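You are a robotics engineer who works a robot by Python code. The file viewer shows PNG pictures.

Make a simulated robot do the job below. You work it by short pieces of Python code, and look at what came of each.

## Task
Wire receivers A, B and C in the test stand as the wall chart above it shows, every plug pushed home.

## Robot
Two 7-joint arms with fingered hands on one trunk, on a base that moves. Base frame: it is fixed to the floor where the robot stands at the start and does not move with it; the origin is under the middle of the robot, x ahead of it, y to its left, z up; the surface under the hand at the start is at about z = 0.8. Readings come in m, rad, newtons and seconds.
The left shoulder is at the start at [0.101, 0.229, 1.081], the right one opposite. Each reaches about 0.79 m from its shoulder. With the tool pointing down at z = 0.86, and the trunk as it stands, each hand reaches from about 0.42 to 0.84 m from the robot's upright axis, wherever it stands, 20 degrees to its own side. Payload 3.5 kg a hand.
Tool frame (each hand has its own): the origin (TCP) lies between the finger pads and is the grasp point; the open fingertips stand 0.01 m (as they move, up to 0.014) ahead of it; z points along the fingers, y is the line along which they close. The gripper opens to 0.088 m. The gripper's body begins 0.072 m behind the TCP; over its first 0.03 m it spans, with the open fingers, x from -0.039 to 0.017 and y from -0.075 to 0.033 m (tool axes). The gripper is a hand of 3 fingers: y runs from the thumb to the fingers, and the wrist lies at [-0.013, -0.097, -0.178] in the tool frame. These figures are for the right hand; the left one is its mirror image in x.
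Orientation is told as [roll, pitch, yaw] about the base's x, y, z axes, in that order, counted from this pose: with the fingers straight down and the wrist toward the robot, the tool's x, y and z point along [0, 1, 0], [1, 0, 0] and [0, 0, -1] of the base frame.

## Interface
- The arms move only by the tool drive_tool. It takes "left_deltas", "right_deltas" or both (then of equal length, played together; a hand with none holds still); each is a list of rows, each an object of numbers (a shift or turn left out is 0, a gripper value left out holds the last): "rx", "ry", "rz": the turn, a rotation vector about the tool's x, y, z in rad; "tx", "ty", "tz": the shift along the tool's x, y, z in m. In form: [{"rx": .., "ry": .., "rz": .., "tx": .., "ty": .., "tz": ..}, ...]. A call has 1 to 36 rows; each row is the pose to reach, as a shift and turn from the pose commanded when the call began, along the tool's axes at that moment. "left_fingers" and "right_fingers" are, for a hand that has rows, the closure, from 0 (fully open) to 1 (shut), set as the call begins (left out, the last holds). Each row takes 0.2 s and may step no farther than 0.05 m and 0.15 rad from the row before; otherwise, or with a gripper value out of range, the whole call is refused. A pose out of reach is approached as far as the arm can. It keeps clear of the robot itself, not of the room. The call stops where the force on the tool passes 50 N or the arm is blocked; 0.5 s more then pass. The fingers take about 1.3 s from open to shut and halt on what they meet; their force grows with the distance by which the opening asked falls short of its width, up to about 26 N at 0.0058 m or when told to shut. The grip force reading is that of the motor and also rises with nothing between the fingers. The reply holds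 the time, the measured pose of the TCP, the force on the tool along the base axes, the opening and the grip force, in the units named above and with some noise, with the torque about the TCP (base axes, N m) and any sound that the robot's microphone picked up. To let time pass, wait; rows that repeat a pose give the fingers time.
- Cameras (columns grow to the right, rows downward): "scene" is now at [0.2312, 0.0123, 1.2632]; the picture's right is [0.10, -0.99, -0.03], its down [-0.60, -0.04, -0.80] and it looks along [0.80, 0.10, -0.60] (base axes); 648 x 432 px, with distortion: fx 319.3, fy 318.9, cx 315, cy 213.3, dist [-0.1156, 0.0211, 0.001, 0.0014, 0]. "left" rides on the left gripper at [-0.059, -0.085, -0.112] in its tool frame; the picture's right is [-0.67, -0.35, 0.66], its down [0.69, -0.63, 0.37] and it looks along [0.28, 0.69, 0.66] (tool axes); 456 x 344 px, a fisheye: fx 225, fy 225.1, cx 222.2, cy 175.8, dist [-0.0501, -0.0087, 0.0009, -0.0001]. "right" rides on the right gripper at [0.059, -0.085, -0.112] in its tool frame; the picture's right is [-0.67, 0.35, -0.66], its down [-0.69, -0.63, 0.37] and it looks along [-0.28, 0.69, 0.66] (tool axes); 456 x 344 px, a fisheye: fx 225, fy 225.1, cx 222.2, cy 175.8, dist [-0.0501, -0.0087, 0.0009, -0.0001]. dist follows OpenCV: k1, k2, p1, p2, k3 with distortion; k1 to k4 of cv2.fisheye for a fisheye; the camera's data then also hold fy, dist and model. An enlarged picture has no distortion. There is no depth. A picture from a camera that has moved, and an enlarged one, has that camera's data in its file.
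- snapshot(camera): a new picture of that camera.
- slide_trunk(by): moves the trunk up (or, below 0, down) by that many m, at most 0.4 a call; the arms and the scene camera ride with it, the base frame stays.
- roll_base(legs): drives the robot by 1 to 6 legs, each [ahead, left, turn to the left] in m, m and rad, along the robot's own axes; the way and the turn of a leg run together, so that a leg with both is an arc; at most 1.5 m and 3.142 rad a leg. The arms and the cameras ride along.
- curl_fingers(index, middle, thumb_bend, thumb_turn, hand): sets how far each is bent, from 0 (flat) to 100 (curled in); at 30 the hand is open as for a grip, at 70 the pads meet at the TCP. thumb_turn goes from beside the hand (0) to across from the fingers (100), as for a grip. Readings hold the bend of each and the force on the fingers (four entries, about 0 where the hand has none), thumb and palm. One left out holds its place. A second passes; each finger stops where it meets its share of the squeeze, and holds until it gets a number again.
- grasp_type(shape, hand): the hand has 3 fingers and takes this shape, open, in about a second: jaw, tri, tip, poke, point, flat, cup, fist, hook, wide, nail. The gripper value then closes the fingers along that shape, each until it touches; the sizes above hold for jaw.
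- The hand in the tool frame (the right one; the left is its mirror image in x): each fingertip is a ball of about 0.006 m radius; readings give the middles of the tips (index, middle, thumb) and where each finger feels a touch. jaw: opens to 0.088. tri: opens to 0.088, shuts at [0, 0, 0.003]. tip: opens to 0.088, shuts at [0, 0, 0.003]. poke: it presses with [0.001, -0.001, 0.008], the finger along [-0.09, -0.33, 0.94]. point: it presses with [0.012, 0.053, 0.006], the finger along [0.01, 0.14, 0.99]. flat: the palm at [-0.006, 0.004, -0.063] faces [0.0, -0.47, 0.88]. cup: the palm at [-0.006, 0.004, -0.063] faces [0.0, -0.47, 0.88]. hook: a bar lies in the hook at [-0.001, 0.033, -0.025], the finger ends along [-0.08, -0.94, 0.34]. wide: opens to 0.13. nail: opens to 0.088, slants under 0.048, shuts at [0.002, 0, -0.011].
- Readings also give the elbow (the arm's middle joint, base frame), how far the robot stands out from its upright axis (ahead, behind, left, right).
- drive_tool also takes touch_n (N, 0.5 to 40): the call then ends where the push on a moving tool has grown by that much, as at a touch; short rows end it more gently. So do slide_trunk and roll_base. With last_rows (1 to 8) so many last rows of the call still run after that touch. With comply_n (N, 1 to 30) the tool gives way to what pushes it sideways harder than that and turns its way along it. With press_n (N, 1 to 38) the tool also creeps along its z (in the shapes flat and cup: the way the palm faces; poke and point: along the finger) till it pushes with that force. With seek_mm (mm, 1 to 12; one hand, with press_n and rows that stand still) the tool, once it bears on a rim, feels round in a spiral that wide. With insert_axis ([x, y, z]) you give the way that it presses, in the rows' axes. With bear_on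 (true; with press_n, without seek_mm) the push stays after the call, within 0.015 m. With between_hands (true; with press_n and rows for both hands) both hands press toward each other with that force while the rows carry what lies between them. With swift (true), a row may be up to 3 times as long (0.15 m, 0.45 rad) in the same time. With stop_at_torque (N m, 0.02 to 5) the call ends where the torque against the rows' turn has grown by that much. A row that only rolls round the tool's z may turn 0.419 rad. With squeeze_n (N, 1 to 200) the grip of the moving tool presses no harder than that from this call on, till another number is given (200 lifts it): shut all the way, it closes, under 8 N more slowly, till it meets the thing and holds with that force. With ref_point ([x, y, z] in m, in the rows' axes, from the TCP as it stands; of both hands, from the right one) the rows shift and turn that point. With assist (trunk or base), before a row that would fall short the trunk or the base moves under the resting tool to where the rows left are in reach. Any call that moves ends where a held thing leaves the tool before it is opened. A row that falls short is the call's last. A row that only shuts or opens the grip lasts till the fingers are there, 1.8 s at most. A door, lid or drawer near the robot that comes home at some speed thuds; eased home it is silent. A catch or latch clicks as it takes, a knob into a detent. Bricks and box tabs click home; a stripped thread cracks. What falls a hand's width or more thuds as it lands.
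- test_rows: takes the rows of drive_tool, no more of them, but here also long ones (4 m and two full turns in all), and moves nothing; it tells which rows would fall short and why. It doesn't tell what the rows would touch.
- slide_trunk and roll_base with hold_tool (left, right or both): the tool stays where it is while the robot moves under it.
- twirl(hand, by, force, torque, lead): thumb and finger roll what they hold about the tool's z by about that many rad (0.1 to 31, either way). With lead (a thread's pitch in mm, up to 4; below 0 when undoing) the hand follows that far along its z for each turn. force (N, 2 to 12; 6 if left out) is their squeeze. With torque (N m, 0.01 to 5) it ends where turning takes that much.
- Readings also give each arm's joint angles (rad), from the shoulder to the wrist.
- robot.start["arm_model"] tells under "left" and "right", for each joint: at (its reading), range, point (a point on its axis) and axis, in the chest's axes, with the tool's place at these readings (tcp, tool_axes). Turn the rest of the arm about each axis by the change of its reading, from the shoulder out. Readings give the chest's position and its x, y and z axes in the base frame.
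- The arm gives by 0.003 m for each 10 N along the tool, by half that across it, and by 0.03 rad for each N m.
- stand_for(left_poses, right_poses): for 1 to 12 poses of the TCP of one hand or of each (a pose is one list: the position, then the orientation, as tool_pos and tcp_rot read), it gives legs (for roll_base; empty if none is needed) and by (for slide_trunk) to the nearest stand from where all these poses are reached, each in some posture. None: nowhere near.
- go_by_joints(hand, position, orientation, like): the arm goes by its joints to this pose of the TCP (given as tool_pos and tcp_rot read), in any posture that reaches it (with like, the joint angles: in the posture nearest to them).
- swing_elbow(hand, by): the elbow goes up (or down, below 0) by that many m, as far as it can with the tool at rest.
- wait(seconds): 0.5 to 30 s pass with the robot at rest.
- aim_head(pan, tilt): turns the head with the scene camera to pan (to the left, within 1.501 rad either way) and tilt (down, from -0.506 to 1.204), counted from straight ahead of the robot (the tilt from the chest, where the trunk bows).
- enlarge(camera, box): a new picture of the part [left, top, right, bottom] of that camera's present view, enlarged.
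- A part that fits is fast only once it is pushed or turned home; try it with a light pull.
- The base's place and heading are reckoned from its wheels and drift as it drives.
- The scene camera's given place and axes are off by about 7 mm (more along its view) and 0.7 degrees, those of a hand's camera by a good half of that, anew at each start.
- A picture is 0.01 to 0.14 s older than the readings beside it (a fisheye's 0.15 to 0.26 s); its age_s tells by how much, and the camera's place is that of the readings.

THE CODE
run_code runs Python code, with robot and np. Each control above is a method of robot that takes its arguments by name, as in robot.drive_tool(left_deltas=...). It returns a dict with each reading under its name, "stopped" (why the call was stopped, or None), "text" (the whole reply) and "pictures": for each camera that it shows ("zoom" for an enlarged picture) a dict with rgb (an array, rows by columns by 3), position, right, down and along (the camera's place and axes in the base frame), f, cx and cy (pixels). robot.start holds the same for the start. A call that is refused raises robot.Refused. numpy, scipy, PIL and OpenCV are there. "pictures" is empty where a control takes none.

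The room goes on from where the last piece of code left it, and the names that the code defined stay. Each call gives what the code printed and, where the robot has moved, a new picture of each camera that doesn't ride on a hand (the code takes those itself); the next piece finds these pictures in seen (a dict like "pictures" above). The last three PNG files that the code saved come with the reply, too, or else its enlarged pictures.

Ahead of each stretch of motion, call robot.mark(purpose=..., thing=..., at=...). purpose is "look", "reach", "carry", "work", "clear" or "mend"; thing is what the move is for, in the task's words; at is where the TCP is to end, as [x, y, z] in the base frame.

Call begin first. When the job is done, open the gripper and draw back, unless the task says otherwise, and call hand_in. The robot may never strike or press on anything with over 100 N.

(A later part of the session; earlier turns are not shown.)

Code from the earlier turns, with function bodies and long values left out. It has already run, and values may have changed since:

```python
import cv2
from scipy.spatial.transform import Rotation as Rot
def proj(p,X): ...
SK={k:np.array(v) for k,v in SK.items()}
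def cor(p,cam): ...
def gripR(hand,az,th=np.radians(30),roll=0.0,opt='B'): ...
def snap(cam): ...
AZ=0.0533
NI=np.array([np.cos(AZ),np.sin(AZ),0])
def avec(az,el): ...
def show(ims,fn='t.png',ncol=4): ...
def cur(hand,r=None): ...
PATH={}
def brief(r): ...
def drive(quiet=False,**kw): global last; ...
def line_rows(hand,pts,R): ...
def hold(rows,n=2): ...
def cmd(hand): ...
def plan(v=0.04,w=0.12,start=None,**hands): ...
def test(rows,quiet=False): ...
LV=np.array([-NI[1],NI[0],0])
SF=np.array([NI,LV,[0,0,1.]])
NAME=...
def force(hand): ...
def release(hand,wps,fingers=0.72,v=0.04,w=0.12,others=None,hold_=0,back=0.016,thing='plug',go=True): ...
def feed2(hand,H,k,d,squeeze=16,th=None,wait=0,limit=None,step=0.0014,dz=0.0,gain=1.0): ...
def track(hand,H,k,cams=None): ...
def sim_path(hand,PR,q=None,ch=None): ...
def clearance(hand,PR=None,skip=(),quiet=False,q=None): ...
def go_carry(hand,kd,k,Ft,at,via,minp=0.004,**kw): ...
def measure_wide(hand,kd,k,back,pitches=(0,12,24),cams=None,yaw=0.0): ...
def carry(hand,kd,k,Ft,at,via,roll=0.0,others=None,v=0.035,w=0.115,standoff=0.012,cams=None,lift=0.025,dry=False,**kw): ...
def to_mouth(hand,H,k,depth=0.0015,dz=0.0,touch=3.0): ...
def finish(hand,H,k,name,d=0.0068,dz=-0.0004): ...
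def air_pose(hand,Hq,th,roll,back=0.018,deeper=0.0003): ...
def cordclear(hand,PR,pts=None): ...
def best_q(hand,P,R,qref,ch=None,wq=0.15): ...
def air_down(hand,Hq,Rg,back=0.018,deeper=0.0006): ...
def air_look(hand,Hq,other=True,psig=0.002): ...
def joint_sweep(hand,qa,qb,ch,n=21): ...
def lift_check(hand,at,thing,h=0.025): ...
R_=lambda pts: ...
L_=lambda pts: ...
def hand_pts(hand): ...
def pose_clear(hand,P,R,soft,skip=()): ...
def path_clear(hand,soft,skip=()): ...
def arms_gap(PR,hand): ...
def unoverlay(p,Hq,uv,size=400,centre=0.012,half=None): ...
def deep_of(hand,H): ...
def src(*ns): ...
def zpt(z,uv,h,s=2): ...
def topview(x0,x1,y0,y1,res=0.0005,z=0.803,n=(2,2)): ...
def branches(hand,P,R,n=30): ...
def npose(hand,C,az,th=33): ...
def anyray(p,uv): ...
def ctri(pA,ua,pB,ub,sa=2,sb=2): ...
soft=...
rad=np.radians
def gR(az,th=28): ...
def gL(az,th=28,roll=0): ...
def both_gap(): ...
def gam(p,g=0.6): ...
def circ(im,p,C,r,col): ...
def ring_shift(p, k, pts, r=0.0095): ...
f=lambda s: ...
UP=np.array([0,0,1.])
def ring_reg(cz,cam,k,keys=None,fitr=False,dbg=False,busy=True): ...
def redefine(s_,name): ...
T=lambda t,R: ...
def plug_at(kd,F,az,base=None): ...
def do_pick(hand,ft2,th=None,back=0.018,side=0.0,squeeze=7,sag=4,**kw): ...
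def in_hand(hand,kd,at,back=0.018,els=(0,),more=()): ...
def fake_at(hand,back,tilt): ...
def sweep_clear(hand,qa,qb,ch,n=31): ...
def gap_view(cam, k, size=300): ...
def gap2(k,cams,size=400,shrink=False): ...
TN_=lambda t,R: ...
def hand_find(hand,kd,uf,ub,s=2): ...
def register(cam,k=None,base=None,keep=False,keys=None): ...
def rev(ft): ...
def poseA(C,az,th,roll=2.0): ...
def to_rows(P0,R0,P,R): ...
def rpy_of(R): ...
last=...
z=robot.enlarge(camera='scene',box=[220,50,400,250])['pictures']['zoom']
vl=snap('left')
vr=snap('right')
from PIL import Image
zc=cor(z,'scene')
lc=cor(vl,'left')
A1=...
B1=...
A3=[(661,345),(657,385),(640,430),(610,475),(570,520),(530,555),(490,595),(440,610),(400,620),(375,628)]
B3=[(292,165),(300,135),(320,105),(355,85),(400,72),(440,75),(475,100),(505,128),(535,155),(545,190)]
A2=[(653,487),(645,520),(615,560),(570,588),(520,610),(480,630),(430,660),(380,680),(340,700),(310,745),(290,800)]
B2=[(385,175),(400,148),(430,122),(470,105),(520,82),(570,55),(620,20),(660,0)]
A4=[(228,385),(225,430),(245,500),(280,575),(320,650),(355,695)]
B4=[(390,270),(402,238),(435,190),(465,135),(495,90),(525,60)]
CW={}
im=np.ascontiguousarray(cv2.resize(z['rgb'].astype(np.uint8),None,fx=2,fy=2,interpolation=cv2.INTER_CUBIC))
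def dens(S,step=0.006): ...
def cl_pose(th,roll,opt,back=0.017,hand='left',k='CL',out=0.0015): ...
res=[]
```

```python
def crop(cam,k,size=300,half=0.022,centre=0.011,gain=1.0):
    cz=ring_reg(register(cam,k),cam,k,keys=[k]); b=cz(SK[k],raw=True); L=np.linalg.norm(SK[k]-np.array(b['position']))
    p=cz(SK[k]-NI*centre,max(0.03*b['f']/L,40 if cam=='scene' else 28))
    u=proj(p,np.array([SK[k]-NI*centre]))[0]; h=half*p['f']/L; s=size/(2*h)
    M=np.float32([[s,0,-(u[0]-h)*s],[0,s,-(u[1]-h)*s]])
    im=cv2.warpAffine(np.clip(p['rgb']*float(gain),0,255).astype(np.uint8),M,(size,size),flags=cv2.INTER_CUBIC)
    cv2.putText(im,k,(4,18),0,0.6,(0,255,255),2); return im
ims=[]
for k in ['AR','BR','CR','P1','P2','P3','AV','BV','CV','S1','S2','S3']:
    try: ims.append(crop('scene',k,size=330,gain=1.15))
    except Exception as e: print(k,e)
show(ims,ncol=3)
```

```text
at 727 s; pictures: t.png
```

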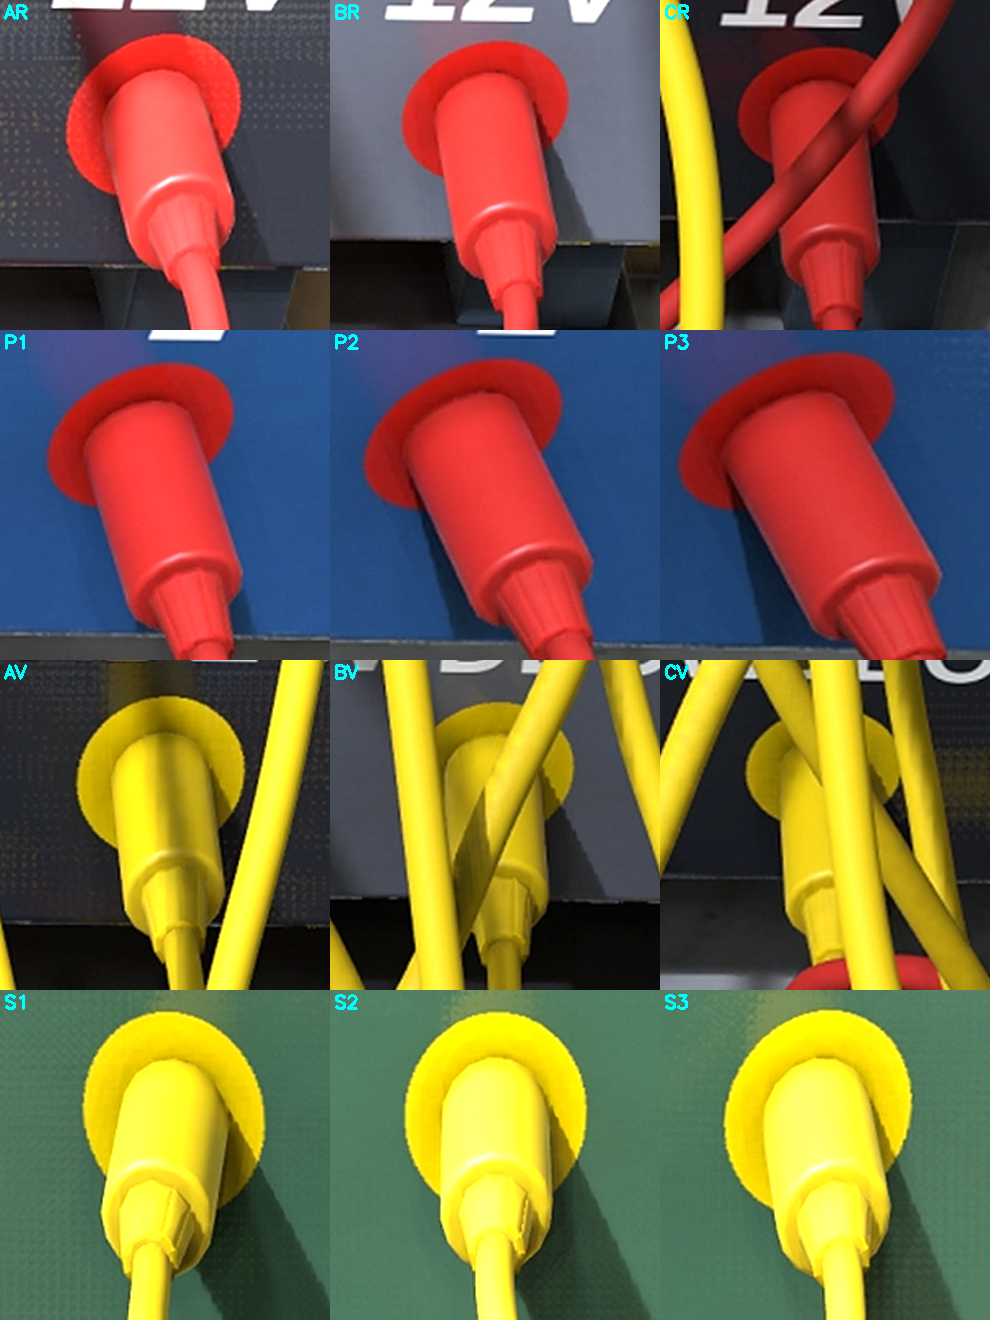

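```python
Rw=gL(np.degrees(AZ),18,12)
wps=[(np.array((0.79,0.468,0.94)),gL(np.degrees(AZ),24,5)),(np.array((0.782,0.44,0.968)),Rw)]
rows=release('left',wps,v=0.03,fingers=0.76)
print(path_clear('left',soft,skip=('D2',))); clearance('left',skip=('D2',))
if test(rows):
    robot.mark(purpose='clear',thing='white plug in DISH 2',at=[0.782,0.44,0.968])
    r=drive(**rows,left_fingers=0.76)
    print({k:v for k,v in last.items() if 'left' in k and ('bend' in k or 'finger' in k)})
    show([crop('scene',k,size=330) for k in ('D1','D2','D3')])
```

```text
{'panel': 14, 'mat': 99, 'plug': 6, 'S1': 113, 'R2': 283, 'W1': 13, 'R1': 373, 'AR': 262, 'Y1': 180, 'Y3': 160, 'W2': 13, 'W3': 16}
left clear {'table': (0.104, 0, 7), 'panel': (0.017, 0, 8), 'plug': (0.011, 0, (8, 'D1'))} ik err 0.0 q end [ 1.75  1.15 -1.16  1.41  2.33 -1.49 -0.63]
{'left_deltas': 8} every row is in reach
t=729.0 stopped=None
 L P[0.7828, 0.4385, 0.9672] rot[0.319, 0.213, -1.516] F[0.0, -0.2, 0.1] w=0.0216 g=0.0 q[1.76, 1.17, -1.18, 1.44, 2.33, -1.47, -0.62] el[0.48, 0.64, 1.11]
 R P[0.6365, -0.0191, 1.0293] rot[-0.449, 0.001, 1.921] F[-0.9, -0.2, -0.5] w=0.0220 g=0.0 q[0.99, 1.42, -0.09, 1.99, 2.65, -1.72, -0.6] el[0.43, -0.3, 1.05]
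 left joints allow a turn about the tool's z of: [1.047, -2.618]
{'left_bend': [71.0, 93.0, 50.0, 100.0], 'left_finger forces': [0.0, 0.0, 0.1, 0.1, 0.0, 0.0], 'left_fingertips': [[-0.0026, 0.0173, -0.0117], [0.0072, -0.0031, -0.0403], [-0.0022, -0.0176, -0.0106]]}
at 729 s; pictures: scene, t.png
```

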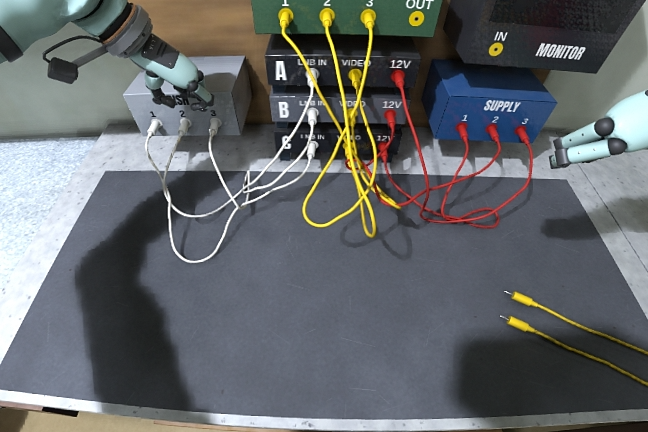

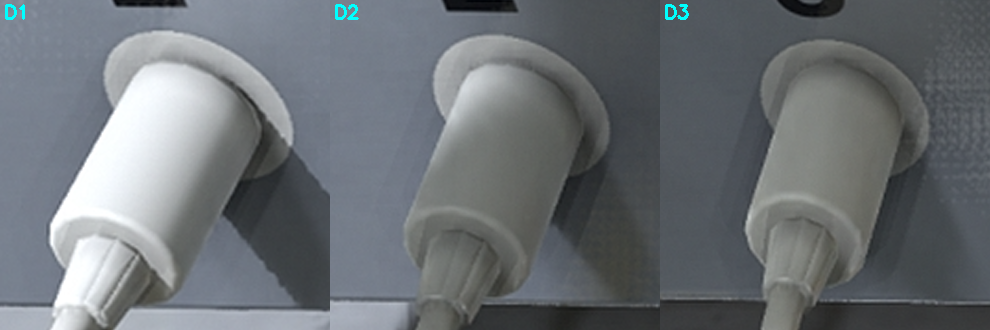

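```python
robot.mark(purpose='mend',thing='white plug in receiver C LNB IN, press it home again',at=[0.80,0.35,0.865])
last=robot.curl_fingers(index=8,hand='left'); brief(last)
print({k:v for k,v in last.items() if 'left' in k and ('bend' in k or 'finger' in k)})
ims=gap2('D1',['left','scene'],size=300)+gap2('CL',['left','scene'],size=300)
v=snap('left'); ims.append(cv2.resize(v['rgb'].astype(np.uint8),None,fx=1.5,fy=1.5))
show(ims[:4],ncol=4); Image.fromarray(ims[4]).save('a.png')
```

```text
t=730.2 stopped=None
 L P[0.7829, 0.4385, 0.967] rot[0.319, 0.211, -1.516] F[0.0, 0.3, 0.2] w=0.0484 g=0.0 q[1.76, 1.17, -1.18, 1.44, 2.33, -1.47, -0.62] el[0.48, 0.64, 1.11]
 R P[0.6379, -0.0201, 1.0291] rot[-0.449, 0.001, 1.921] F[0.8, 0.1, -0.7] w=0.0220 g=0.1 q[0.99, 1.42, -0.09, 1.99, 2.65, -1.72, -0.6] el[0.43, -0.3, 1.05]
 left_mean force: [-0.04, -0.11, 0.09] | right_mean force: [0.3, -0.19, -0.03]
{'left_bend': [37.0, 93.0, 45.0, 100.0], 'left_finger forces': [0.0, 0.0, 0.1, 0.0, 0.0, 0.1], 'left_fingertips': [[-0.0066, 0.0461, -0.003], [0.0072, -0.0031, -0.0403], [-0.0022, -0.0176, -0.0106]]}
D1 [-0.2  0.2 -0.1] yaw -2.0 pitch 2.9 inl 0.95 | [-0.8  0.2 -0.2] yaw -1.8 pitch 2.7 inl 0.93
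CL [-0.5  0.4 -0.1] yaw -5.7 pitch 3.2 inl 0.95 | [-1.6  0.6 -0.2] yaw -5.7 pitch 2.8 inl 0.95
at 730 s; pictures: scene, t.png, a.png
```

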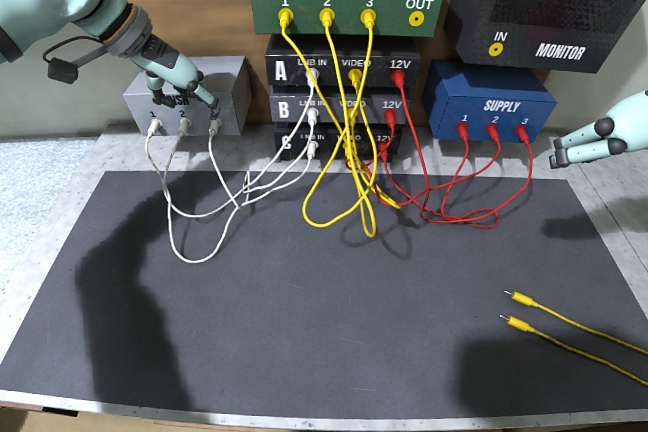

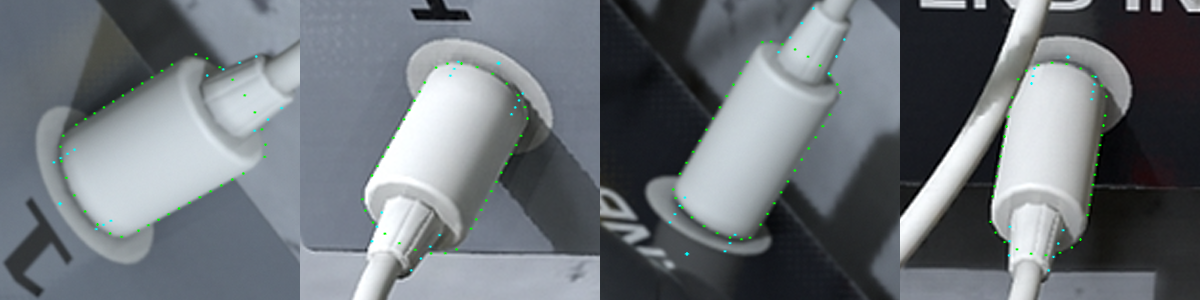

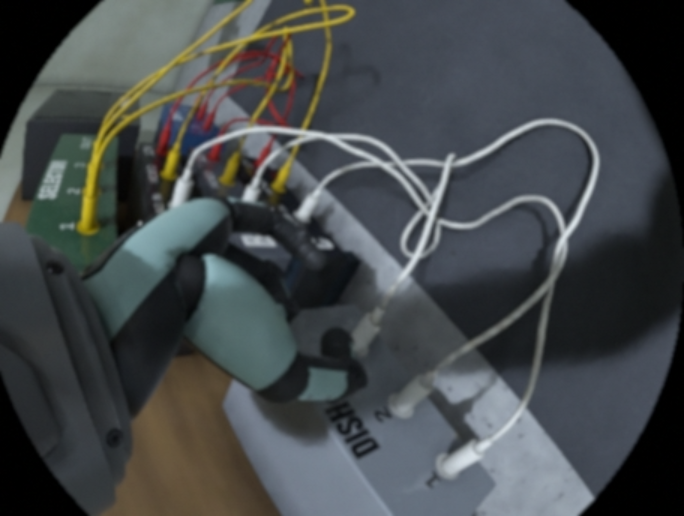

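```python
r=robot.snapshot(camera='left'); print(r['text'][:1500]); print([k for k in r])
```

```text
taken
['stopped', 'text', 'taken', 'pictures']
at 730 s; pictures: none, as the robot has not moved
```

```python
v=snap('left'); z=robot.enlarge(camera='scene',box=[110,30,290,150])['pictures']['zoom']
a=cv2.resize(v['rgb'].astype(np.uint8),None,fx=1.27,fy=1.27)[:432]; b=z['rgb'].astype(np.uint8)[:432]
Image.fromarray(np.hstack([a,b])).save('a.png'); print(last['text'])
```

```text
time: 730.2
left_tool_pos: [0.7829, 0.4385, 0.967]
left_tcp_rot: [0.319, 0.211, -1.516]
left_contact_force: [0.0, 0.3, 0.2]
left_mean force: [-0.04, -0.11, 0.09]
left_torque: [0.0, 0.0, 0.0]
left_width: 0.0484
left_grip_force: 0.0
left_shape: fingers
left_bend: [37.0, 93.0, 45.0, 100.0]
left_finger forces: [0.0, 0.0, 0.1, 0.0, 0.0, 0.1]
left_fingertips: [[-0.0066, 0.0461, -0.003], [0.0072, -0.0031, -0.0403], [-0.0022, -0.0176, -0.0106]]
left_joint angles: [1.763, 1.173, -1.182, 1.435, 2.328, -1.47, -0.621]
left_elbow: [0.4838, 0.6383, 1.1109]
right_tool_pos: [0.6379, -0.0201, 1.0291]
right_tcp_rot: [-0.449, 0.001, 1.921]
right_contact_force: [0.8, 0.1, -0.7]
right_mean force: [0.3, -0.19, -0.03]
right_torque: [-0.01, 0.0, -0.02]
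right_width: 0.022
right_grip_force: 0.1
right_shape: nail
right_bend: [71.0, 93.0, 50.0, 100.0]
right_finger forces: [0.1, 0.1, 0.0, 0.0, 0.0, 0.0]
right_fingertips: [[0.0022, 0.016, -0.011], [-0.0072, -0.0035, -0.0396], [0.0024, -0.0174, -0.0117]]
right_joint angles: [0.986, 1.424, -0.094, 1.986, 2.651, -1.721, -0.597]
right_elbow: [0.4276, -0.2968, 1.0463]
trunk travel left (down, up): [-0.135, 0.319]
robot x, y, heading: [0.1639, 0.2, 0.052]
stands out: [0.643, 0.259, 0.487, 0.585]
chest position: [0.2173, 0.2004, 1.0504]
chest axes: [[0.962, 0.0501, -0.2686], [-0.0519, 0.9987, 0.0004], [0.2682, 0.0136, 0.9633]]
head pan, tilt: [0.04, 0.641]
at 730 s; pictures: a.png
```

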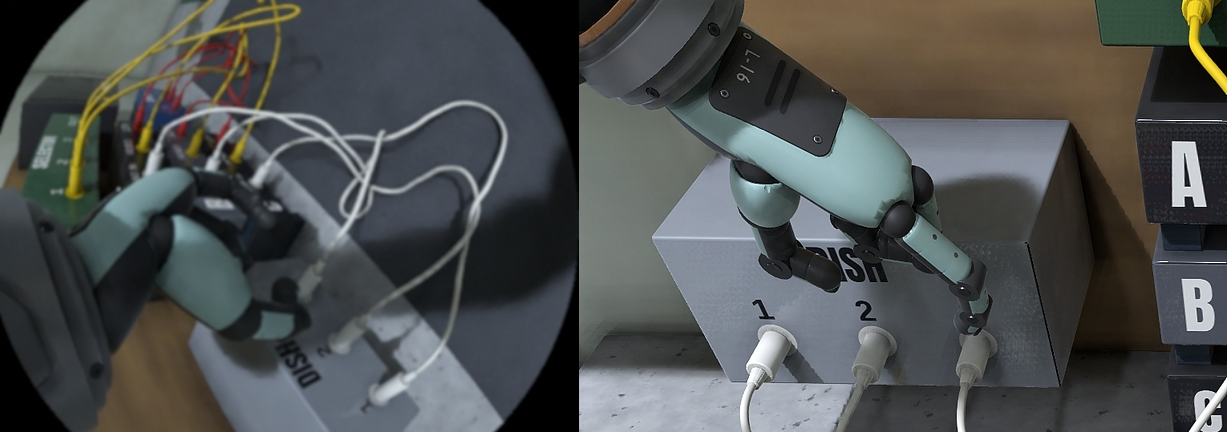

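```python
Rw=gL(np.degrees(AZ),16,10); Pw=np.array((0.792,0.385,0.945))
rows=hold(plan(v=0.02,left=[(Pw,Rw)]),1); print(path_clear('left',soft)); 
if test(rows):
    robot.mark(purpose='mend',thing='white plug in receiver C LNB IN, press it home again',at=Pw.tolist())
    r=drive(**rows); print(r['left_bend'],r['left_fingertips'])
    z=robot.enlarge(camera='scene',box=[160,30,340,170])['pictures']['zoom']
```

```text
{'panel': 36, 'mat': 145, 'plug': 51, 'S1': 73, 'R2': 234, 'W1': 59, 'R1': 318, 'AR': 207, 'Y1': 138, 'Y3': 115, 'W2': 99, 'W3': 52}
{'left_deltas': 6} every row is in reach
t=731.9 stopped=None
 L P[0.7926, 0.3845, 0.9455] rot[0.275, 0.176, -1.523] F[-0.3, 0.2, 0.2] w=0.0753 g=0.0 q[1.78, 1.04, -1.22, 1.38, 2.3, -1.4, -0.57] el[0.51, 0.61, 1.1]
 R P[0.638, -0.0203, 1.029] rot[-0.449, 0.001, 1.921] F[-0.4, 0.0, 1.1] w=0.0220 g=0.0 q[0.98, 1.42, -0.09, 1.99, 2.65, -1.72, -0.6] el[0.43, -0.3, 1.05]
 left joints allow a turn about the tool's z of: [1.222, -2.967]
[8.0, 93.0, 47.0, 100.0] [[-0.0081, 0.072, -0.0116], [0.0072, -0.0031, -0.0403], [-0.0022, -0.0176, -0.0106]]
at 732 s; pictures: scene, 6821_zoom.png
```

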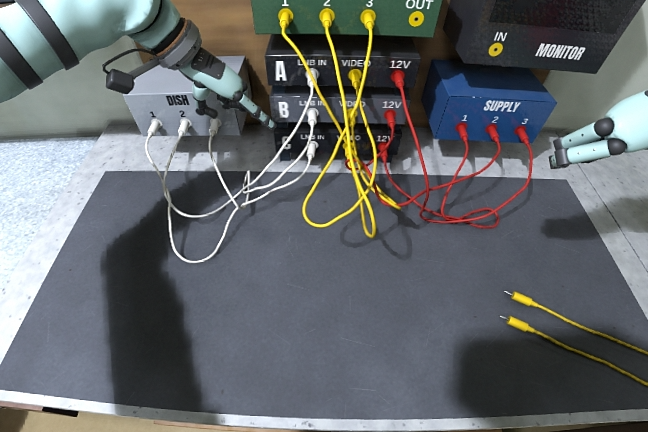

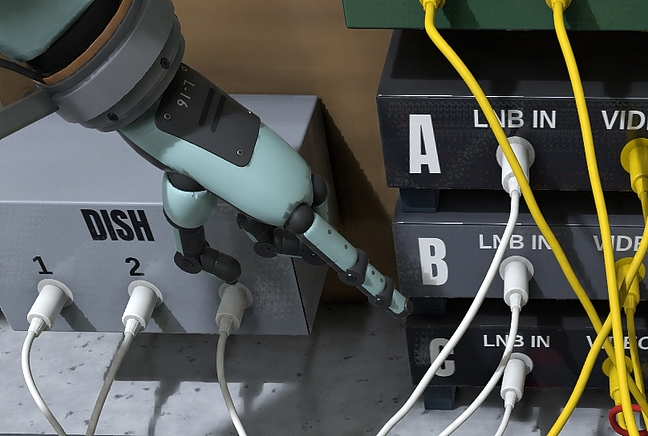

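```python
_hand_pts0=hand_pts
TIP=np.array(last['left_fingertips'][0]); POINT={'left':True}
def hand_pts(hand):
    P,r=_hand_pts0(hand)
    if POINT.get(hand):
        m=np.array([1 if hand=='right' else -1,1,1.]); kn=m*np.array((0.0105,0.026,-0.069))
        P=np.vstack([np.linspace(TIP,kn,12),P[12:]]); r=np.r_[np.linspace(0.006,0.011,12),r[12:]]
    return P,r
ap=avec(AZ+rad(-5.7),rad(3.0)); rim=SK['CL']+LV*0.0004-ap*0.0264
def tip_at(phi,radial,behind):
    e=LV*np.cos(rad(phi))+UP*np.sin(rad(phi)); e=e-ap*(e@ap); e/=np.linalg.norm(e); return rim+e*radial-ap*behind
Tt=tip_at(25,0.0105,0.010); res=[]
sf={k:v for k,v in soft.items() if k!='W2'}
for az in (-15,-8,0,8):
  for th in range(0,45,5):
    for roll in range(-25,36,5):
        R=gL(np.degrees(AZ)+az,th,roll); P=Tt-R@TIP; c=pose_clear('left',P,R,sf,skip=('CL',)); c2=pose_clear('left',P+NI*0.012,R,sf,skip=('CL',))
        c={k:min(c[k],c2[k]) for k in c}
        res.append((min(c.values()),az,th,roll,{k:round(v*1e3) for k,v in c.items() if v<0.035}))
res.sort(key=lambda t:-t[0])
for x in res[:10]: print(round(x[0]*1e3,1),x[1:])
for x in res:
    if x[1:4] in ((0,15,10),(0,20,5),(0,20,10),(0,25,5)): print(round(x[0]*1e3,1),x[1:])
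```

```text
13.3 (8, 30, 0, {'panel': 15, 'W1': 13, 'W3': 26})
13.3 (8, 30, -5, {'panel': 15, 'plug': 29, 'W1': 13, 'W3': 21})
13.3 (8, 30, 5, {'panel': 15, 'plug': 35, 'W1': 13, 'W3': 24})
12.7 (8, 25, -5, {'panel': 13, 'plug': 25, 'W1': 19, 'W3': 21})
12.3 (8, 25, 0, {'panel': 12, 'W1': 19, 'W3': 29})
12.0 (8, 25, 5, {'panel': 12, 'plug': 35, 'W1': 18, 'W3': 27})
11.8 (8, 30, 10, {'panel': 14, 'plug': 29, 'W1': 12, 'W3': 22})
11.5 (8, 25, 10, {'panel': 12, 'plug': 29, 'W1': 17, 'W3': 25})
11.4 (0, 40, 0, {'panel': 11, 'plug': 31, 'W1': 12, 'W3': 24})
11.1 (0, 40, -5, {'panel': 11, 'plug': 21, 'W1': 12, 'W3': 11})
7.1 (0, 25, 5, {'panel': 7, 'W1': 26, 'W3': 33})
5.1 (0, 20, 5, {'panel': 5, 'W1': 31})
5.1 (0, 20, 10, {'panel': 5, 'plug': 31, 'W1': 28, 'W3': 32})
-5.6 (0, 15, 10, {'panel': -6, 'plug': 30, 'W1': 33, 'W3': 34})
at 732 s; pictures: none, as the robot has not moved
```

```python
Rp=gL(np.degrees(AZ)+8,25,2); Tt=tip_at(25,0.012,0.011)
Pp=Tt-Rp@TIP; Pv=Pp+np.array([-0.004,0.018,0.035])
rows=hold(plan(v=0.02,left=[(Pv,Rp),(Pp,Rp)]),2); pc=path_clear('left',sf,skip=('CL',)); print(pc,np.round(Pp,3))
def tipview(cams=('left','scene'),k='CL',size=450):
    P,R=cur('left'); T=P+R@np.array(last['left_fingertips'][0]); ims=[]
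    for cam in cams:
        cz=ring_reg(register(cam,k),cam,k,keys=[k]); b=cz(SK[k],raw=True); L=np.linalg.norm(SK[k]-np.array(b['position'])); C=SK[k]-NI*0.022
        p=cz(C,max(0.04*b['f']/L,40 if cam=='scene' else 28)); u=proj(p,np.array([C]))[0]; h=0.03*p['f']/L; s=size/(2*h)
        M=np.float32([[s,0,-(u[0]-h)*s],[0,s,-(u[1]-h)*s]]); im=cv2.warpAffine(np.clip(p['rgb']*1.3,0,255).astype(np.uint8),M,(size,size),flags=cv2.INTER_CUBIC)
        ut=proj(p,np.array([T]))[0]; c=((ut[0]-u[0]+h)*s,(ut[1]-u[1]+h)*s); rr=0.006*p['f']/np.linalg.norm(T-np.array(p['position']))*s
        for t in np.linspace(0,6.28,24): cv2.circle(im,(int(c[0]+rr*np.cos(t)),int(c[1]+rr*np.sin(t))),1,(255,0,255),-1)
        ims.append(im); TV[cam]=(p,M)
    print('tip rel socket',np.round(SF@(T-SK[k])*1e3,1)); return ims
TV={}
if min(pc.values())>8 and test(rows):
    robot.mark(purpose='mend',thing='white plug in receiver C LNB IN, press it home again',at=Pp.tolist())
    r=drive(**rows); print(r['left_fingertips'],r['left_finger forces']); show(tipview())
```

```text
{'panel': 25, 'mat': 47, 'plug': 14, 'S1': 75, 'R2': 193, 'W1': 19, 'R1': 235, 'AR': 184, 'Y1': 119, 'Y3': 72, 'W3': 10} [0.811 0.341 0.849]
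{'left_deltas': 10} every row is in reach
t=734.0 stopped=None
 L P[0.8109, 0.3403, 0.8493] rot[0.439, 0.037, -1.375] F[0.1, 0.1, -0.5] w=0.0761 g=0.1 q[1.58, 0.98, -1.26, 1.54, 1.78, -0.88, -0.46] el[0.51, 0.61, 1.05]
 R P[0.6379, -0.0203, 1.0291] rot[-0.449, 0.001, 1.921] F[0.5, 0.2, 0.1] w=0.0220 g=0.0 q[0.99, 1.43, -0.09, 1.99, 2.65, -1.72, -0.6] el[0.43, -0.3, 1.05]
 left_mean force: [0.09, 0.14, -0.28] | right_mean force: [-0.37, 0.04, -0.04] | left joints allow a turn about the tool's z of: [3.665, -3.142]
[[-0.0085, 0.0741, -0.0129], [0.0072, -0.0031, -0.0403], [-0.0022, -0.0176, -0.0106]] [0.1, 0.1, 0.0, 0.0, 0.0, 0.0]
tip rel socket [-36.7  12.1   4.3]
at 734 s; pictures: scene, t.png
```

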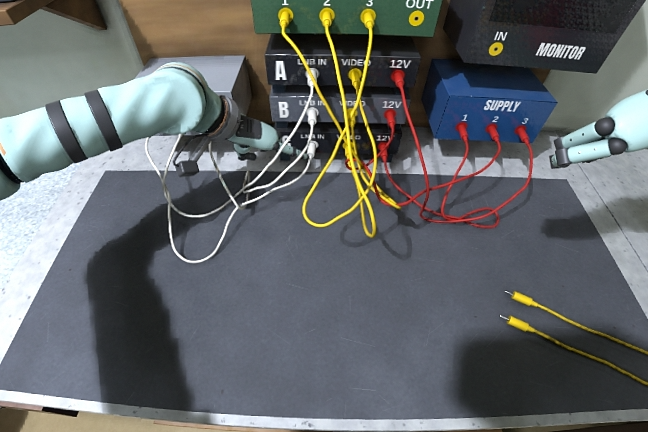

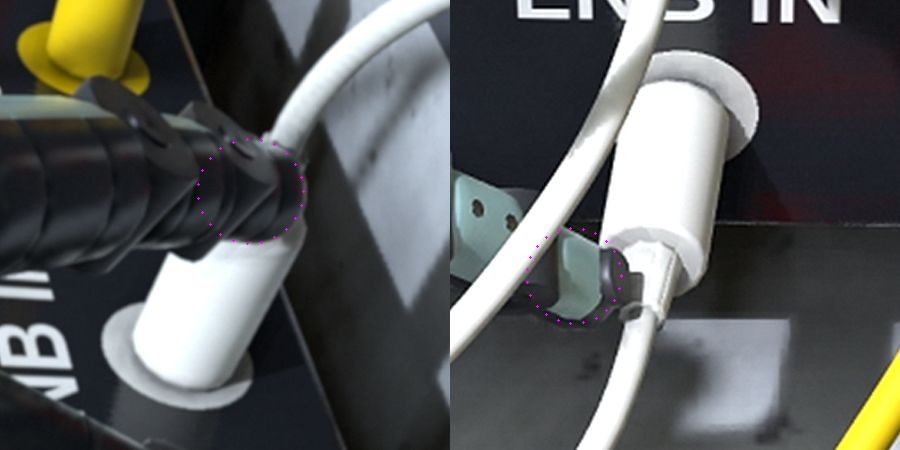

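```python
P0,R0=cur('left'); t0=SF@(P0+R0@np.array(last['left_fingertips'][0])-SK['CL'])
way=[np.array([-0.0345,0.0116,0.0040]),np.array([-0.0328,0.0112,0.0038])]; e=np.array([-0.0245,0.0080,0.0030]); way+=[way[1]+(e-way[1])*(i+1)/7 for i in range(7)]
pts=[P0+SF.T@(w-t0) for w in way]
robot.mark(purpose='work',thing='press the plug home in '+NAME['CL'],at=pts[-1].tolist())
r=drive(quiet=True,left_deltas=line_rows('left',pts+[pts[-1]]*2,R0),touch_n=16)
print(r['stopped'],'F',np.round(force('left'),1),r['left_finger forces'],r.get('left_touch'),r['left_fingertips'][0],r.get('heard'))
show(tipview())
```

```text
None F [0.4 1.2 0.3] [1.9, 0.1, 0.0, 0.1, 0.0, 0.1] [[-0.0119, 0.0805, -0.0124], None, None] [-0.0133, 0.0737, -0.0123] None
tip rel socket [-27.9   8.7   1.8]
at 737 s; pictures: scene, t.png
```

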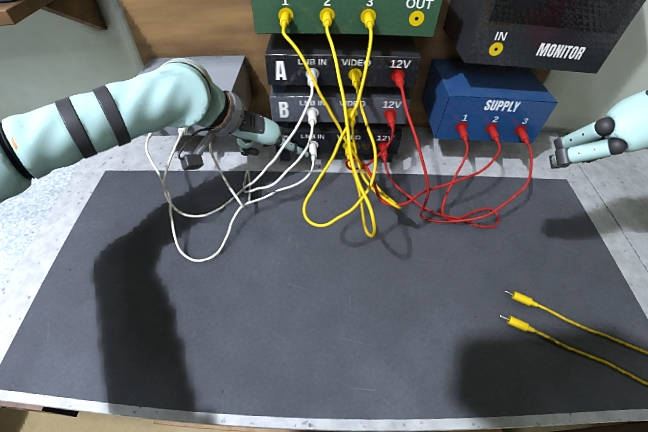

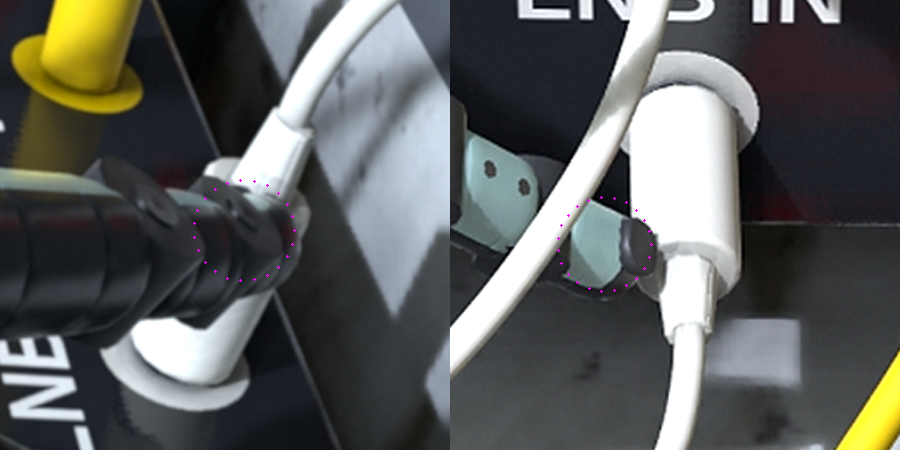

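```python
BODY=[((0.004,-0.032,-0.05),(0.0,-0.025,-0.08),0.015),((0,0.015,-0.075),(-0.005,-0.04,-0.11),0.022),((-0.01,-0.06,-0.13),(-0.01,-0.06,-0.13),0.04),((-0.013,-0.097,-0.178),(-0.013,-0.097,-0.178),0.052),((0.02,-0.075,-0.13),(0.062,-0.092,-0.118),0.012),((0.062,-0.092,-0.118),(0.062,-0.092,-0.118),0.02)]
MID=[((-0.009,0.0,-0.04),(-0.011,0.039,-0.036),0.008),((-0.011,0.039,-0.036),(-0.008,0.029,-0.068),0.009)]
THN=[((0.002,-0.018,-0.0115),(0.003,-0.038,-0.016),0.0075),((0.003,-0.038,-0.016),(0.004,-0.036,-0.05),0.0095)]
THA=[((0.035,0.0,-0.03),(0.03,-0.015,-0.055),0.008),((0.03,-0.015,-0.055),(0.012,-0.03,-0.08),0.011)]
IST=[((0.0085,0.074,-0.013),(0.0105,0.05,-0.041),0.007),((0.0105,0.05,-0.041),(0.0105,0.026,-0.069),0.0105)]
IPK=[((0.001,-0.001,0.002),(0.005,0.016,-0.035),0.007),((0.005,0.016,-0.035),(0.0105,0.026,-0.069),0.0105)]
def mk(C):
    m=np.array([-1,1,1.]); return np.vstack([np.linspace(m*a,m*b,6) for a,b,r in C]),np.repeat([c[2] for c in C],6)
def clr(M,P,R,sfs):
    HP,r=M; X=P+HP@R.T; out={'panel':(-(X-SK['BV'])@NI-r).min(),'mat':(X[:,2]-r-0.8).min()}
    out['plug']=min((np.linalg.norm(SK[k]-NI*np.clip((SK[k]-X)@NI,0,0.036)[:,None]-X,axis=1)-r-0.007).min() for k in ('BL','AL','D3','D2','CV','BV','S1'))
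    for n_,S in sfs.items(): out[n_]=(np.linalg.norm(X[:,None]-S[None],axis=2)-r[:,None]-0.002).min()
    return out
sf={k:soft[k] for k in ('W1','W3','S1')}
Tt=SK['CL']+SF.T@np.array([-0.031,0.007,0.007])
def Rflat(el,lean,tw=0):
    d=LV*np.cos(rad(el))+UP*np.sin(rad(el)); u=-d*np.cos(rad(lean))+NI*np.sin(rad(lean)); n=NI*np.cos(rad(lean))+d*np.sin(rad(lean))
    ut=np.array([0,0.65,0.76]); ut/=np.linalg.norm(ut); nt=np.array([0,-ut[2],ut[1]])
    return Rot.from_rotvec(u*rad(tw)).as_matrix()@np.c_[u,n,np.cross(u,n)]@np.c_[ut,nt,np.cross(ut,nt)].T
for name,M,tip,Rs in (('flat',mk(IST+MID+THA+BODY),np.array([-0.0085,0.074,-0.013]),[((e,l,t),Rflat(e,l,t)) for e in range(25,75,5) for l in range(10,40,3) for t in (0,)]),
                      ('poke',mk(IPK+MID+THN+BODY),np.array([-0.001,-0.001,0.002]),[((a,t,r_),gL(np.degrees(AZ)+a,t,r_)) for a in (-20,-10,0,10,20) for t in range(10,50,5) for r_ in range(-60,0,5)])):
    res=[]
    for key,R in Rs:
        P=Tt-R@tip; c=clr(M,P-NI*0.005,R,sf); c2=clr(M,P+NI*0.006,R,sf); c={k:min(c[k],c2[k]) for k in c}
        res.append((round(min(c.values())*1e3,1),key,{k:round(v*1e3) for k,v in c.items() if v<0.025}))
    res.sort(key=lambda t:-t[0]); print(name); [print(x) for x in res[:6]]
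```

```text
flat
(np.float64(5.9), (30, 28, 0), {'panel': 6, 'plug': 8, 'W1': 9, 'W3': 15})
(np.float64(5.9), (35, 28, 0), {'panel': 6, 'plug': 16, 'W1': 9, 'W3': 18})
(np.float64(5.9), (40, 28, 0), {'panel': 6, 'plug': 18, 'W1': 8, 'W3': 23})
(np.float64(5.9), (45, 28, 0), {'panel': 6, 'plug': 14, 'W1': 7, 'W3': 20})
(np.float64(4.7), (25, 31, 0), {'panel': 10, 'plug': 16, 'W1': 5, 'W3': 15})
(np.float64(4.6), (30, 31, 0), {'panel': 10, 'plug': 17, 'W1': 5, 'W3': 15})
poke
(np.float64(-6.0), (20, 15, -45), {'panel': 15, 'plug': -6, 'W1': 3, 'W3': -5})
(np.float64(-6.9), (20, 20, -45), {'panel': 18, 'plug': -7, 'W1': -5, 'W3': -3})
(np.float64(-7.7), (20, 10, -45), {'panel': 11, 'plug': -5, 'W1': 9, 'W3': -8})
(np.float64(-7.9), (20, 10, -40), {'panel': 10, 'plug': -8, 'W1': 11, 'W3': 2})
(np.float64(-8.3), (-20, 30, -15), {'panel': 0, 'plug': -1, 'W1': 3, 'W3': -8})
(np.float64(-8.3), (-10, 30, -25), {'panel': 18, 'plug': -8, 'W1': 2, 'W3': -7})
at 737 s; pictures: none, as the robot has not moved
```

```python
tipL=np.array([-0.0085,0.074,-0.013]); Rf=Rflat(40,27); Pc,Rc=cmd('left')
dv=Rot.from_matrix(Rf@Rc.T).as_rotvec(); print('turn',np.degrees(np.linalg.norm(dv)))
def at_tip(t,R): return SK['CL']+SF.T@(np.array(t)/1e3)-R@tipL
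Rm=Rot.from_rotvec(dv*0.45).as_matrix()@Rc; Rq=Rot.from_rotvec(dv*0.08).as_matrix()@Rc
w1=[(at_tip((-39,16,10),Rq),Rq),(at_tip((-43,27,28),Rm),Rm)]
Ms={'aside':mk(IST+MID+THA+BODY),'nail':mk(IST+MID+THN+BODY)}
def pclr(M):
    out={}
    for P,R in zip(*PATH['left']):
        for k,v in clr(M,P,R,sf).items(): out[k]=min(out.get(k,9),v)
    return {k:round(v*1e3) for k,v in out.items()}
rows1=plan(v=0.012,w=0.1,left=w1); print(len(rows1['left_deltas']),{n:pclr(M) for n,M in Ms.items()}); test(rows1)
s=sim_path('left',PATH['left']); print(np.round(s[-1],2))
w2=[(at_tip((-40,16,15),Rf),Rf),(at_tip((-37,10.5,6),Rf),Rf)]
rows2=plan(v=0.012,w=0.1,start={'left':w1[-1]},left=w2); print(len(rows2['left_deltas']),{n:pclr(M) for n,M in Ms.items()})
s2=sim_path('left',PATH['left'],q=s[-1,:7]); print(np.round(s2[-1],2))
```

```text
turn 75.55293237035791
8 {'aside': {'panel': 17, 'mat': 48, 'plug': 32, 'W1': 13, 'W3': 24, 'S1': 101}, 'nail': {'panel': 11, 'mat': 48, 'plug': 21, 'W1': 14, 'W3': 24, 'S1': 101}}
{'left_deltas': 8} every row is in reach
[ 1.53  1.03 -1.14  1.59  1.71 -0.85 -1.03  0.    0.5   0.62  1.04]
11 {'aside': {'panel': 16, 'mat': 49, 'plug': 22, 'W1': 9, 'W3': 26, 'S1': 97}, 'nail': {'panel': -12, 'mat': 49, 'plug': 22, 'W1': 9, 'W3': 26, 'S1': 97}}
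[ 1.42  0.94 -1.04  1.57  1.62 -0.72 -1.8   0.    0.51  0.61  1.01]
at 737 s; pictures: scene
```

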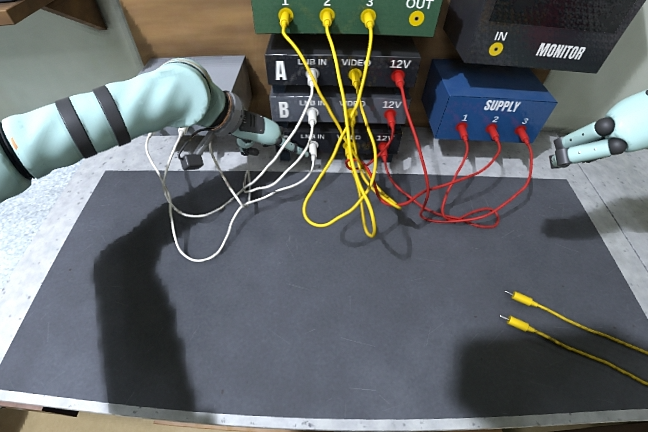

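```python
robot.mark(purpose='mend',thing='white plug in receiver C LNB IN, turn the finger pad to it',at=w2[-1][0].tolist())
last=robot.curl_fingers(thumb_turn=10,thumb_bend=25,middle=100,hand='left'); print(last['left_bend'],last['left_fingertips'],last['left_finger forces'])
rows1=plan(v=0.012,w=0.1,left=w1)
if test(rows1,quiet=True):
    r=drive(**rows1); print(r['left_bend'],r['left_fingertips'],r['left_finger forces'])
    z=robot.enlarge(camera='scene',box=[170,80,340,220])['pictures']['zoom']; v=snap('left')
    Image.fromarray(np.hstack([cv2.resize(v['rgb'].astype(np.uint8),None,fx=1.27,fy=1.27)[:432],z['rgb'].astype(np.uint8)[:432]])).save('a.png')
```

```text
[2.0, 100.0, 30.0, 88.0] [[-0.0109, 0.0779, -0.0173], [0.0078, -0.0058, -0.048], [-0.0162, -0.0548, 0.0005]] [1.2, 0.0, 0.0, 0.0, 0.0, 0.1]
t=740.1 stopped=None
 L P[0.8305, 0.349, 0.893] rot[0.838, 0.24, -1.71] F[-0.4, -0.1, 0.2] w=0.1262 g=0.1 q[1.54, 1.04, -1.15, 1.61, 1.71, -0.84, -1.0] el[0.5, 0.62, 1.05]
 R P[0.638, -0.0202, 1.029] rot[-0.449, 0.001, 1.921] F[0.5, 0.5, 0.3] w=0.0220 g=0.1 q[0.99, 1.43, -0.09, 1.99, 2.65, -1.72, -0.6] el[0.43, -0.3, 1.04]
 left joints allow a turn about the tool's z of: [4.189, -2.618]
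[0.0, 100.0, 27.0, 43.0] [[-0.0105, 0.0812, -0.0207], [0.0078, -0.0058, -0.048], [-0.0713, -0.046, -0.0292]] [0.0, 0.0, 0.0, 0.0, 0.1, 0.1]
at 740 s; pictures: scene, a.png
```

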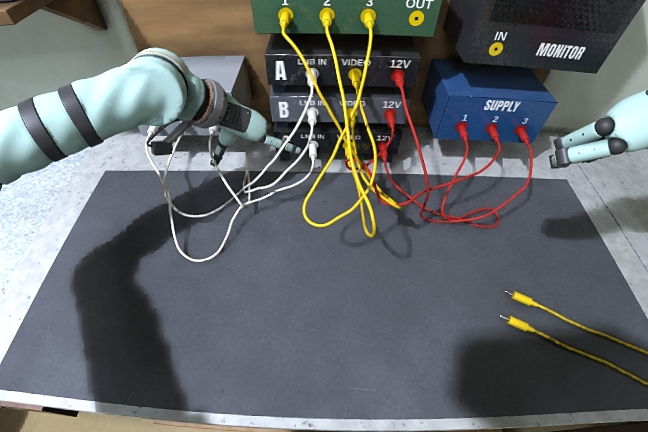

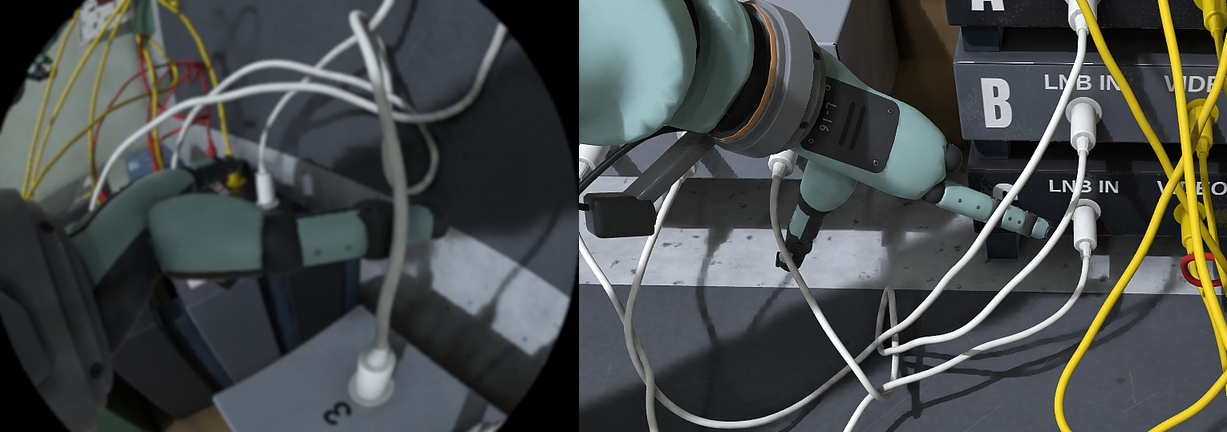

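```python
P,R=cur('left')
for t in [(-0.0713,-0.046,-0.0292),(-0.07,-0.015,-0.04),(-0.04,0.0,-0.045)]:
    X=P+R@np.array(t); print(np.round(X,3),{k:round(np.linalg.norm(soft[k]-X,axis=1).min()*1e3) for k in ('W1','W3','W2')})
last=robot.curl_fingers(thumb_turn=25,thumb_bend=70,hand='left'); print(last['left_bend'],last['left_fingertips'],last['left_finger forces'])
z=robot.enlarge(camera='scene',box=[170,80,340,220])['pictures']['zoom']; v=snap('left')
Image.fromarray(np.hstack([cv2.resize(v['rgb'].astype(np.uint8),None,fx=1.27,fy=1.27)[:432],z['rgb'].astype(np.uint8)[:432]])).save('a.png')
```

```text
[0.769 0.411 0.871] {'W1': 66, 'W3': 19, 'W2': 89}
[0.758 0.38  0.872] {'W1': 42, 'W3': 23, 'W2': 65}
[0.771 0.357 0.893] {'W1': 44, 'W3': 50, 'W2': 76}
[0.0, 100.0, 40.0, 29.0] [[-0.0105, 0.0812, -0.0207], [0.0078, -0.0058, -0.048], [-0.0676, 0.0014, -0.0291]] [0.0, 0.0, 0.0, 0.0, 0.0, 0.0]
at 741 s; pictures: scene, a.png
```

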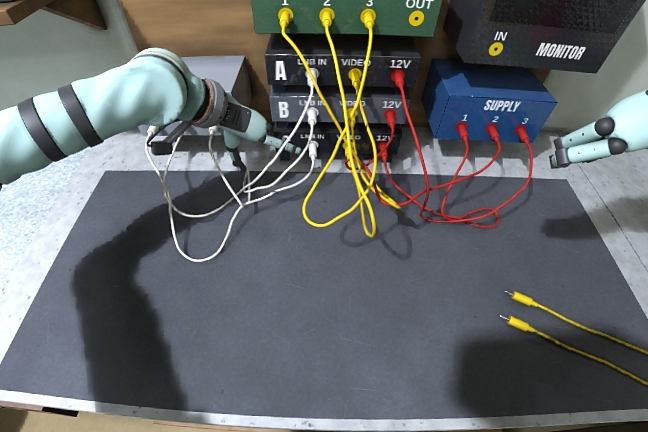

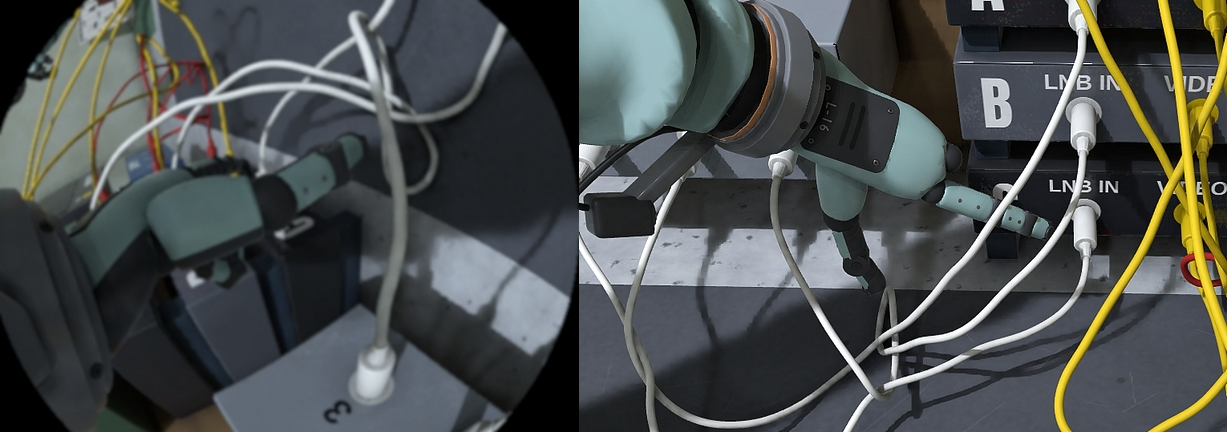

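```python
tipL=np.array([-0.0105,0.0812,-0.0207])
IST=[((0.0105,0.0812,-0.0207),(0.0105,0.054,-0.045),0.0065),((0.0105,0.054,-0.045),(0.0105,0.026,-0.069),0.0105)]
MID=[((-0.0078,-0.0058,-0.048),(-0.009,0.012,-0.032),0.007),((-0.009,0.012,-0.032),(-0.011,0.033,-0.035),0.008),((-0.011,0.033,-0.035),(-0.008,0.029,-0.068),0.009)]
TH40=[((0.0676,0.0014,-0.029),(0.045,-0.025,-0.055),0.008),((0.045,-0.025,-0.055),(0.012,-0.03,-0.08),0.013)]
TH70=[((0.02,0.015,-0.03),(0.048,-0.005,-0.045),0.008),((0.048,-0.005,-0.045),(0.012,-0.03,-0.08),0.013)]
Ms={'40':mk(IST+MID+TH40+BODY),'70':mk(IST+MID+TH70+BODY)}
for el in (30,40,50):
  for lean in (27,31,35):
    R=Rflat(el,lean); P=at_tip((-31,7,7),R)
    print(el,lean,[{k:round(v*1e3) for k,v in clr(M,P+NI*0.005,R,sf).items() if v<0.025} for M in Ms.values()],'W1 at standoff',round(clr(Ms['70'],P-NI*0.006,R,sf)['W1']*1e3))
```

```text
30 27 [{'panel': -5, 'plug': 0, 'W1': 5, 'W3': 17}, {'panel': -5, 'plug': 0, 'W1': 5, 'W3': 17}] W1 at standoff 8
30 31 [{'panel': 1, 'plug': 10, 'W1': 10, 'W3': 17}, {'panel': 3, 'plug': 10, 'W1': 10, 'W3': 17}] W1 at standoff 13
30 35 [{'panel': 6, 'plug': 21, 'W1': 15, 'W3': 18}, {'panel': 11, 'plug': 21, 'W1': 15, 'W3': 18}] W1 at standoff 8
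40 27 [{'panel': -5, 'plug': 19}, {'panel': -5, 'plug': 19}] W1 at standoff 19
40 31 [{'panel': 1, 'plug': 19, 'W1': 23}, {'panel': 3, 'plug': 19, 'W1': 23}] W1 at standoff 13
40 35 [{'panel': 6, 'plug': 19, 'W1': 18}, {'panel': 11, 'plug': 19, 'W1': 18}] W1 at standoff 7
50 27 [{'panel': -5, 'plug': 9, 'W1': 25, 'W3': 20}, {'panel': -5, 'plug': 9, 'W1': 25, 'W3': 20}] W1 at standoff 14
50 31 [{'panel': 1, 'plug': 9, 'W1': 19, 'W3': 19}, {'panel': 3, 'plug': 9, 'W1': 19, 'W3': 19}] W1 at standoff 9
50 35 [{'panel': 6, 'plug': 9, 'W1': 13, 'W3': 18}, {'panel': 11, 'plug': 9, 'W1': 13, 'W3': 18}] W1 at standoff 3
at 741 s; pictures: none, as the robot has not moved
```

```python
Rf=Rflat(39,34)
w2=[(at_tip((-40,16,14),Rf),Rf),(at_tip((-37.5,9.5,5.5),Rf),Rf)]
rows2=hold(plan(v=0.012,w=0.1,left=w2),2); pc={n:pclr(M) for n,M in Ms.items()}; print(len(rows2['left_deltas']),pc)
if min(min(v.values()) for v in pc.values())>4 and test(rows2):
    robot.mark(purpose='mend',thing='white plug in receiver C LNB IN, turn the finger pad to it',at=w2[-1][0].tolist())
    r=drive(**rows2); print(r['left_bend'],r['left_fingertips'],r['left_finger forces']); ims=tipview()
    z=robot.enlarge(camera='scene',box=[190,80,340,200])['pictures']['zoom']; show(ims+[z['rgb'].astype(np.uint8)],ncol=3)
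```

```text
13 {'40': {'panel': 16, 'mat': 49, 'plug': 20, 'W1': 9, 'W3': 12, 'S1': 99}, '70': {'panel': 21, 'mat': 49, 'plug': 23, 'W1': 9, 'W3': 24, 'S1': 99}}
{'left_deltas': 13} every row is in reach
t=744.1 stopped=None
 L P[0.8524, 0.3137, 0.9091] rot[1.354, 0.648, -1.862] F[0.2, 0.1, 0.5] w=0.0785 g=0.1 q[1.47, 1.0, -1.14, 1.67, 1.29, -0.61, -1.48] el[0.5, 0.62, 1.02]
 R P[0.6379, -0.0203, 1.0291] rot[-0.449, 0.001, 1.921] F[0.3, -0.5, 0.3] w=0.0220 g=0.1 q[0.99, 1.43, -0.09, 1.99, 2.66, -1.72, -0.6] el[0.43, -0.3, 1.04]
 left_mean force: [0.06, 0.1, -0.01] | right_mean force: [0.2, 0.26, 0.03] | left joints allow a turn about the tool's z of: [4.363, -3.491]
[0.0, 100.0, 80.0, 30.0] [[-0.0105, 0.0812, -0.0207], [0.0078, -0.0058, -0.048], [-0.0644, 0.0045, -0.028]] [0.1, 0.0, 0.0, 0.0, 0.0, 0.0]
tip rel socket [-36.    8.7   5.2]
at 744 s; pictures: scene, t.png
```

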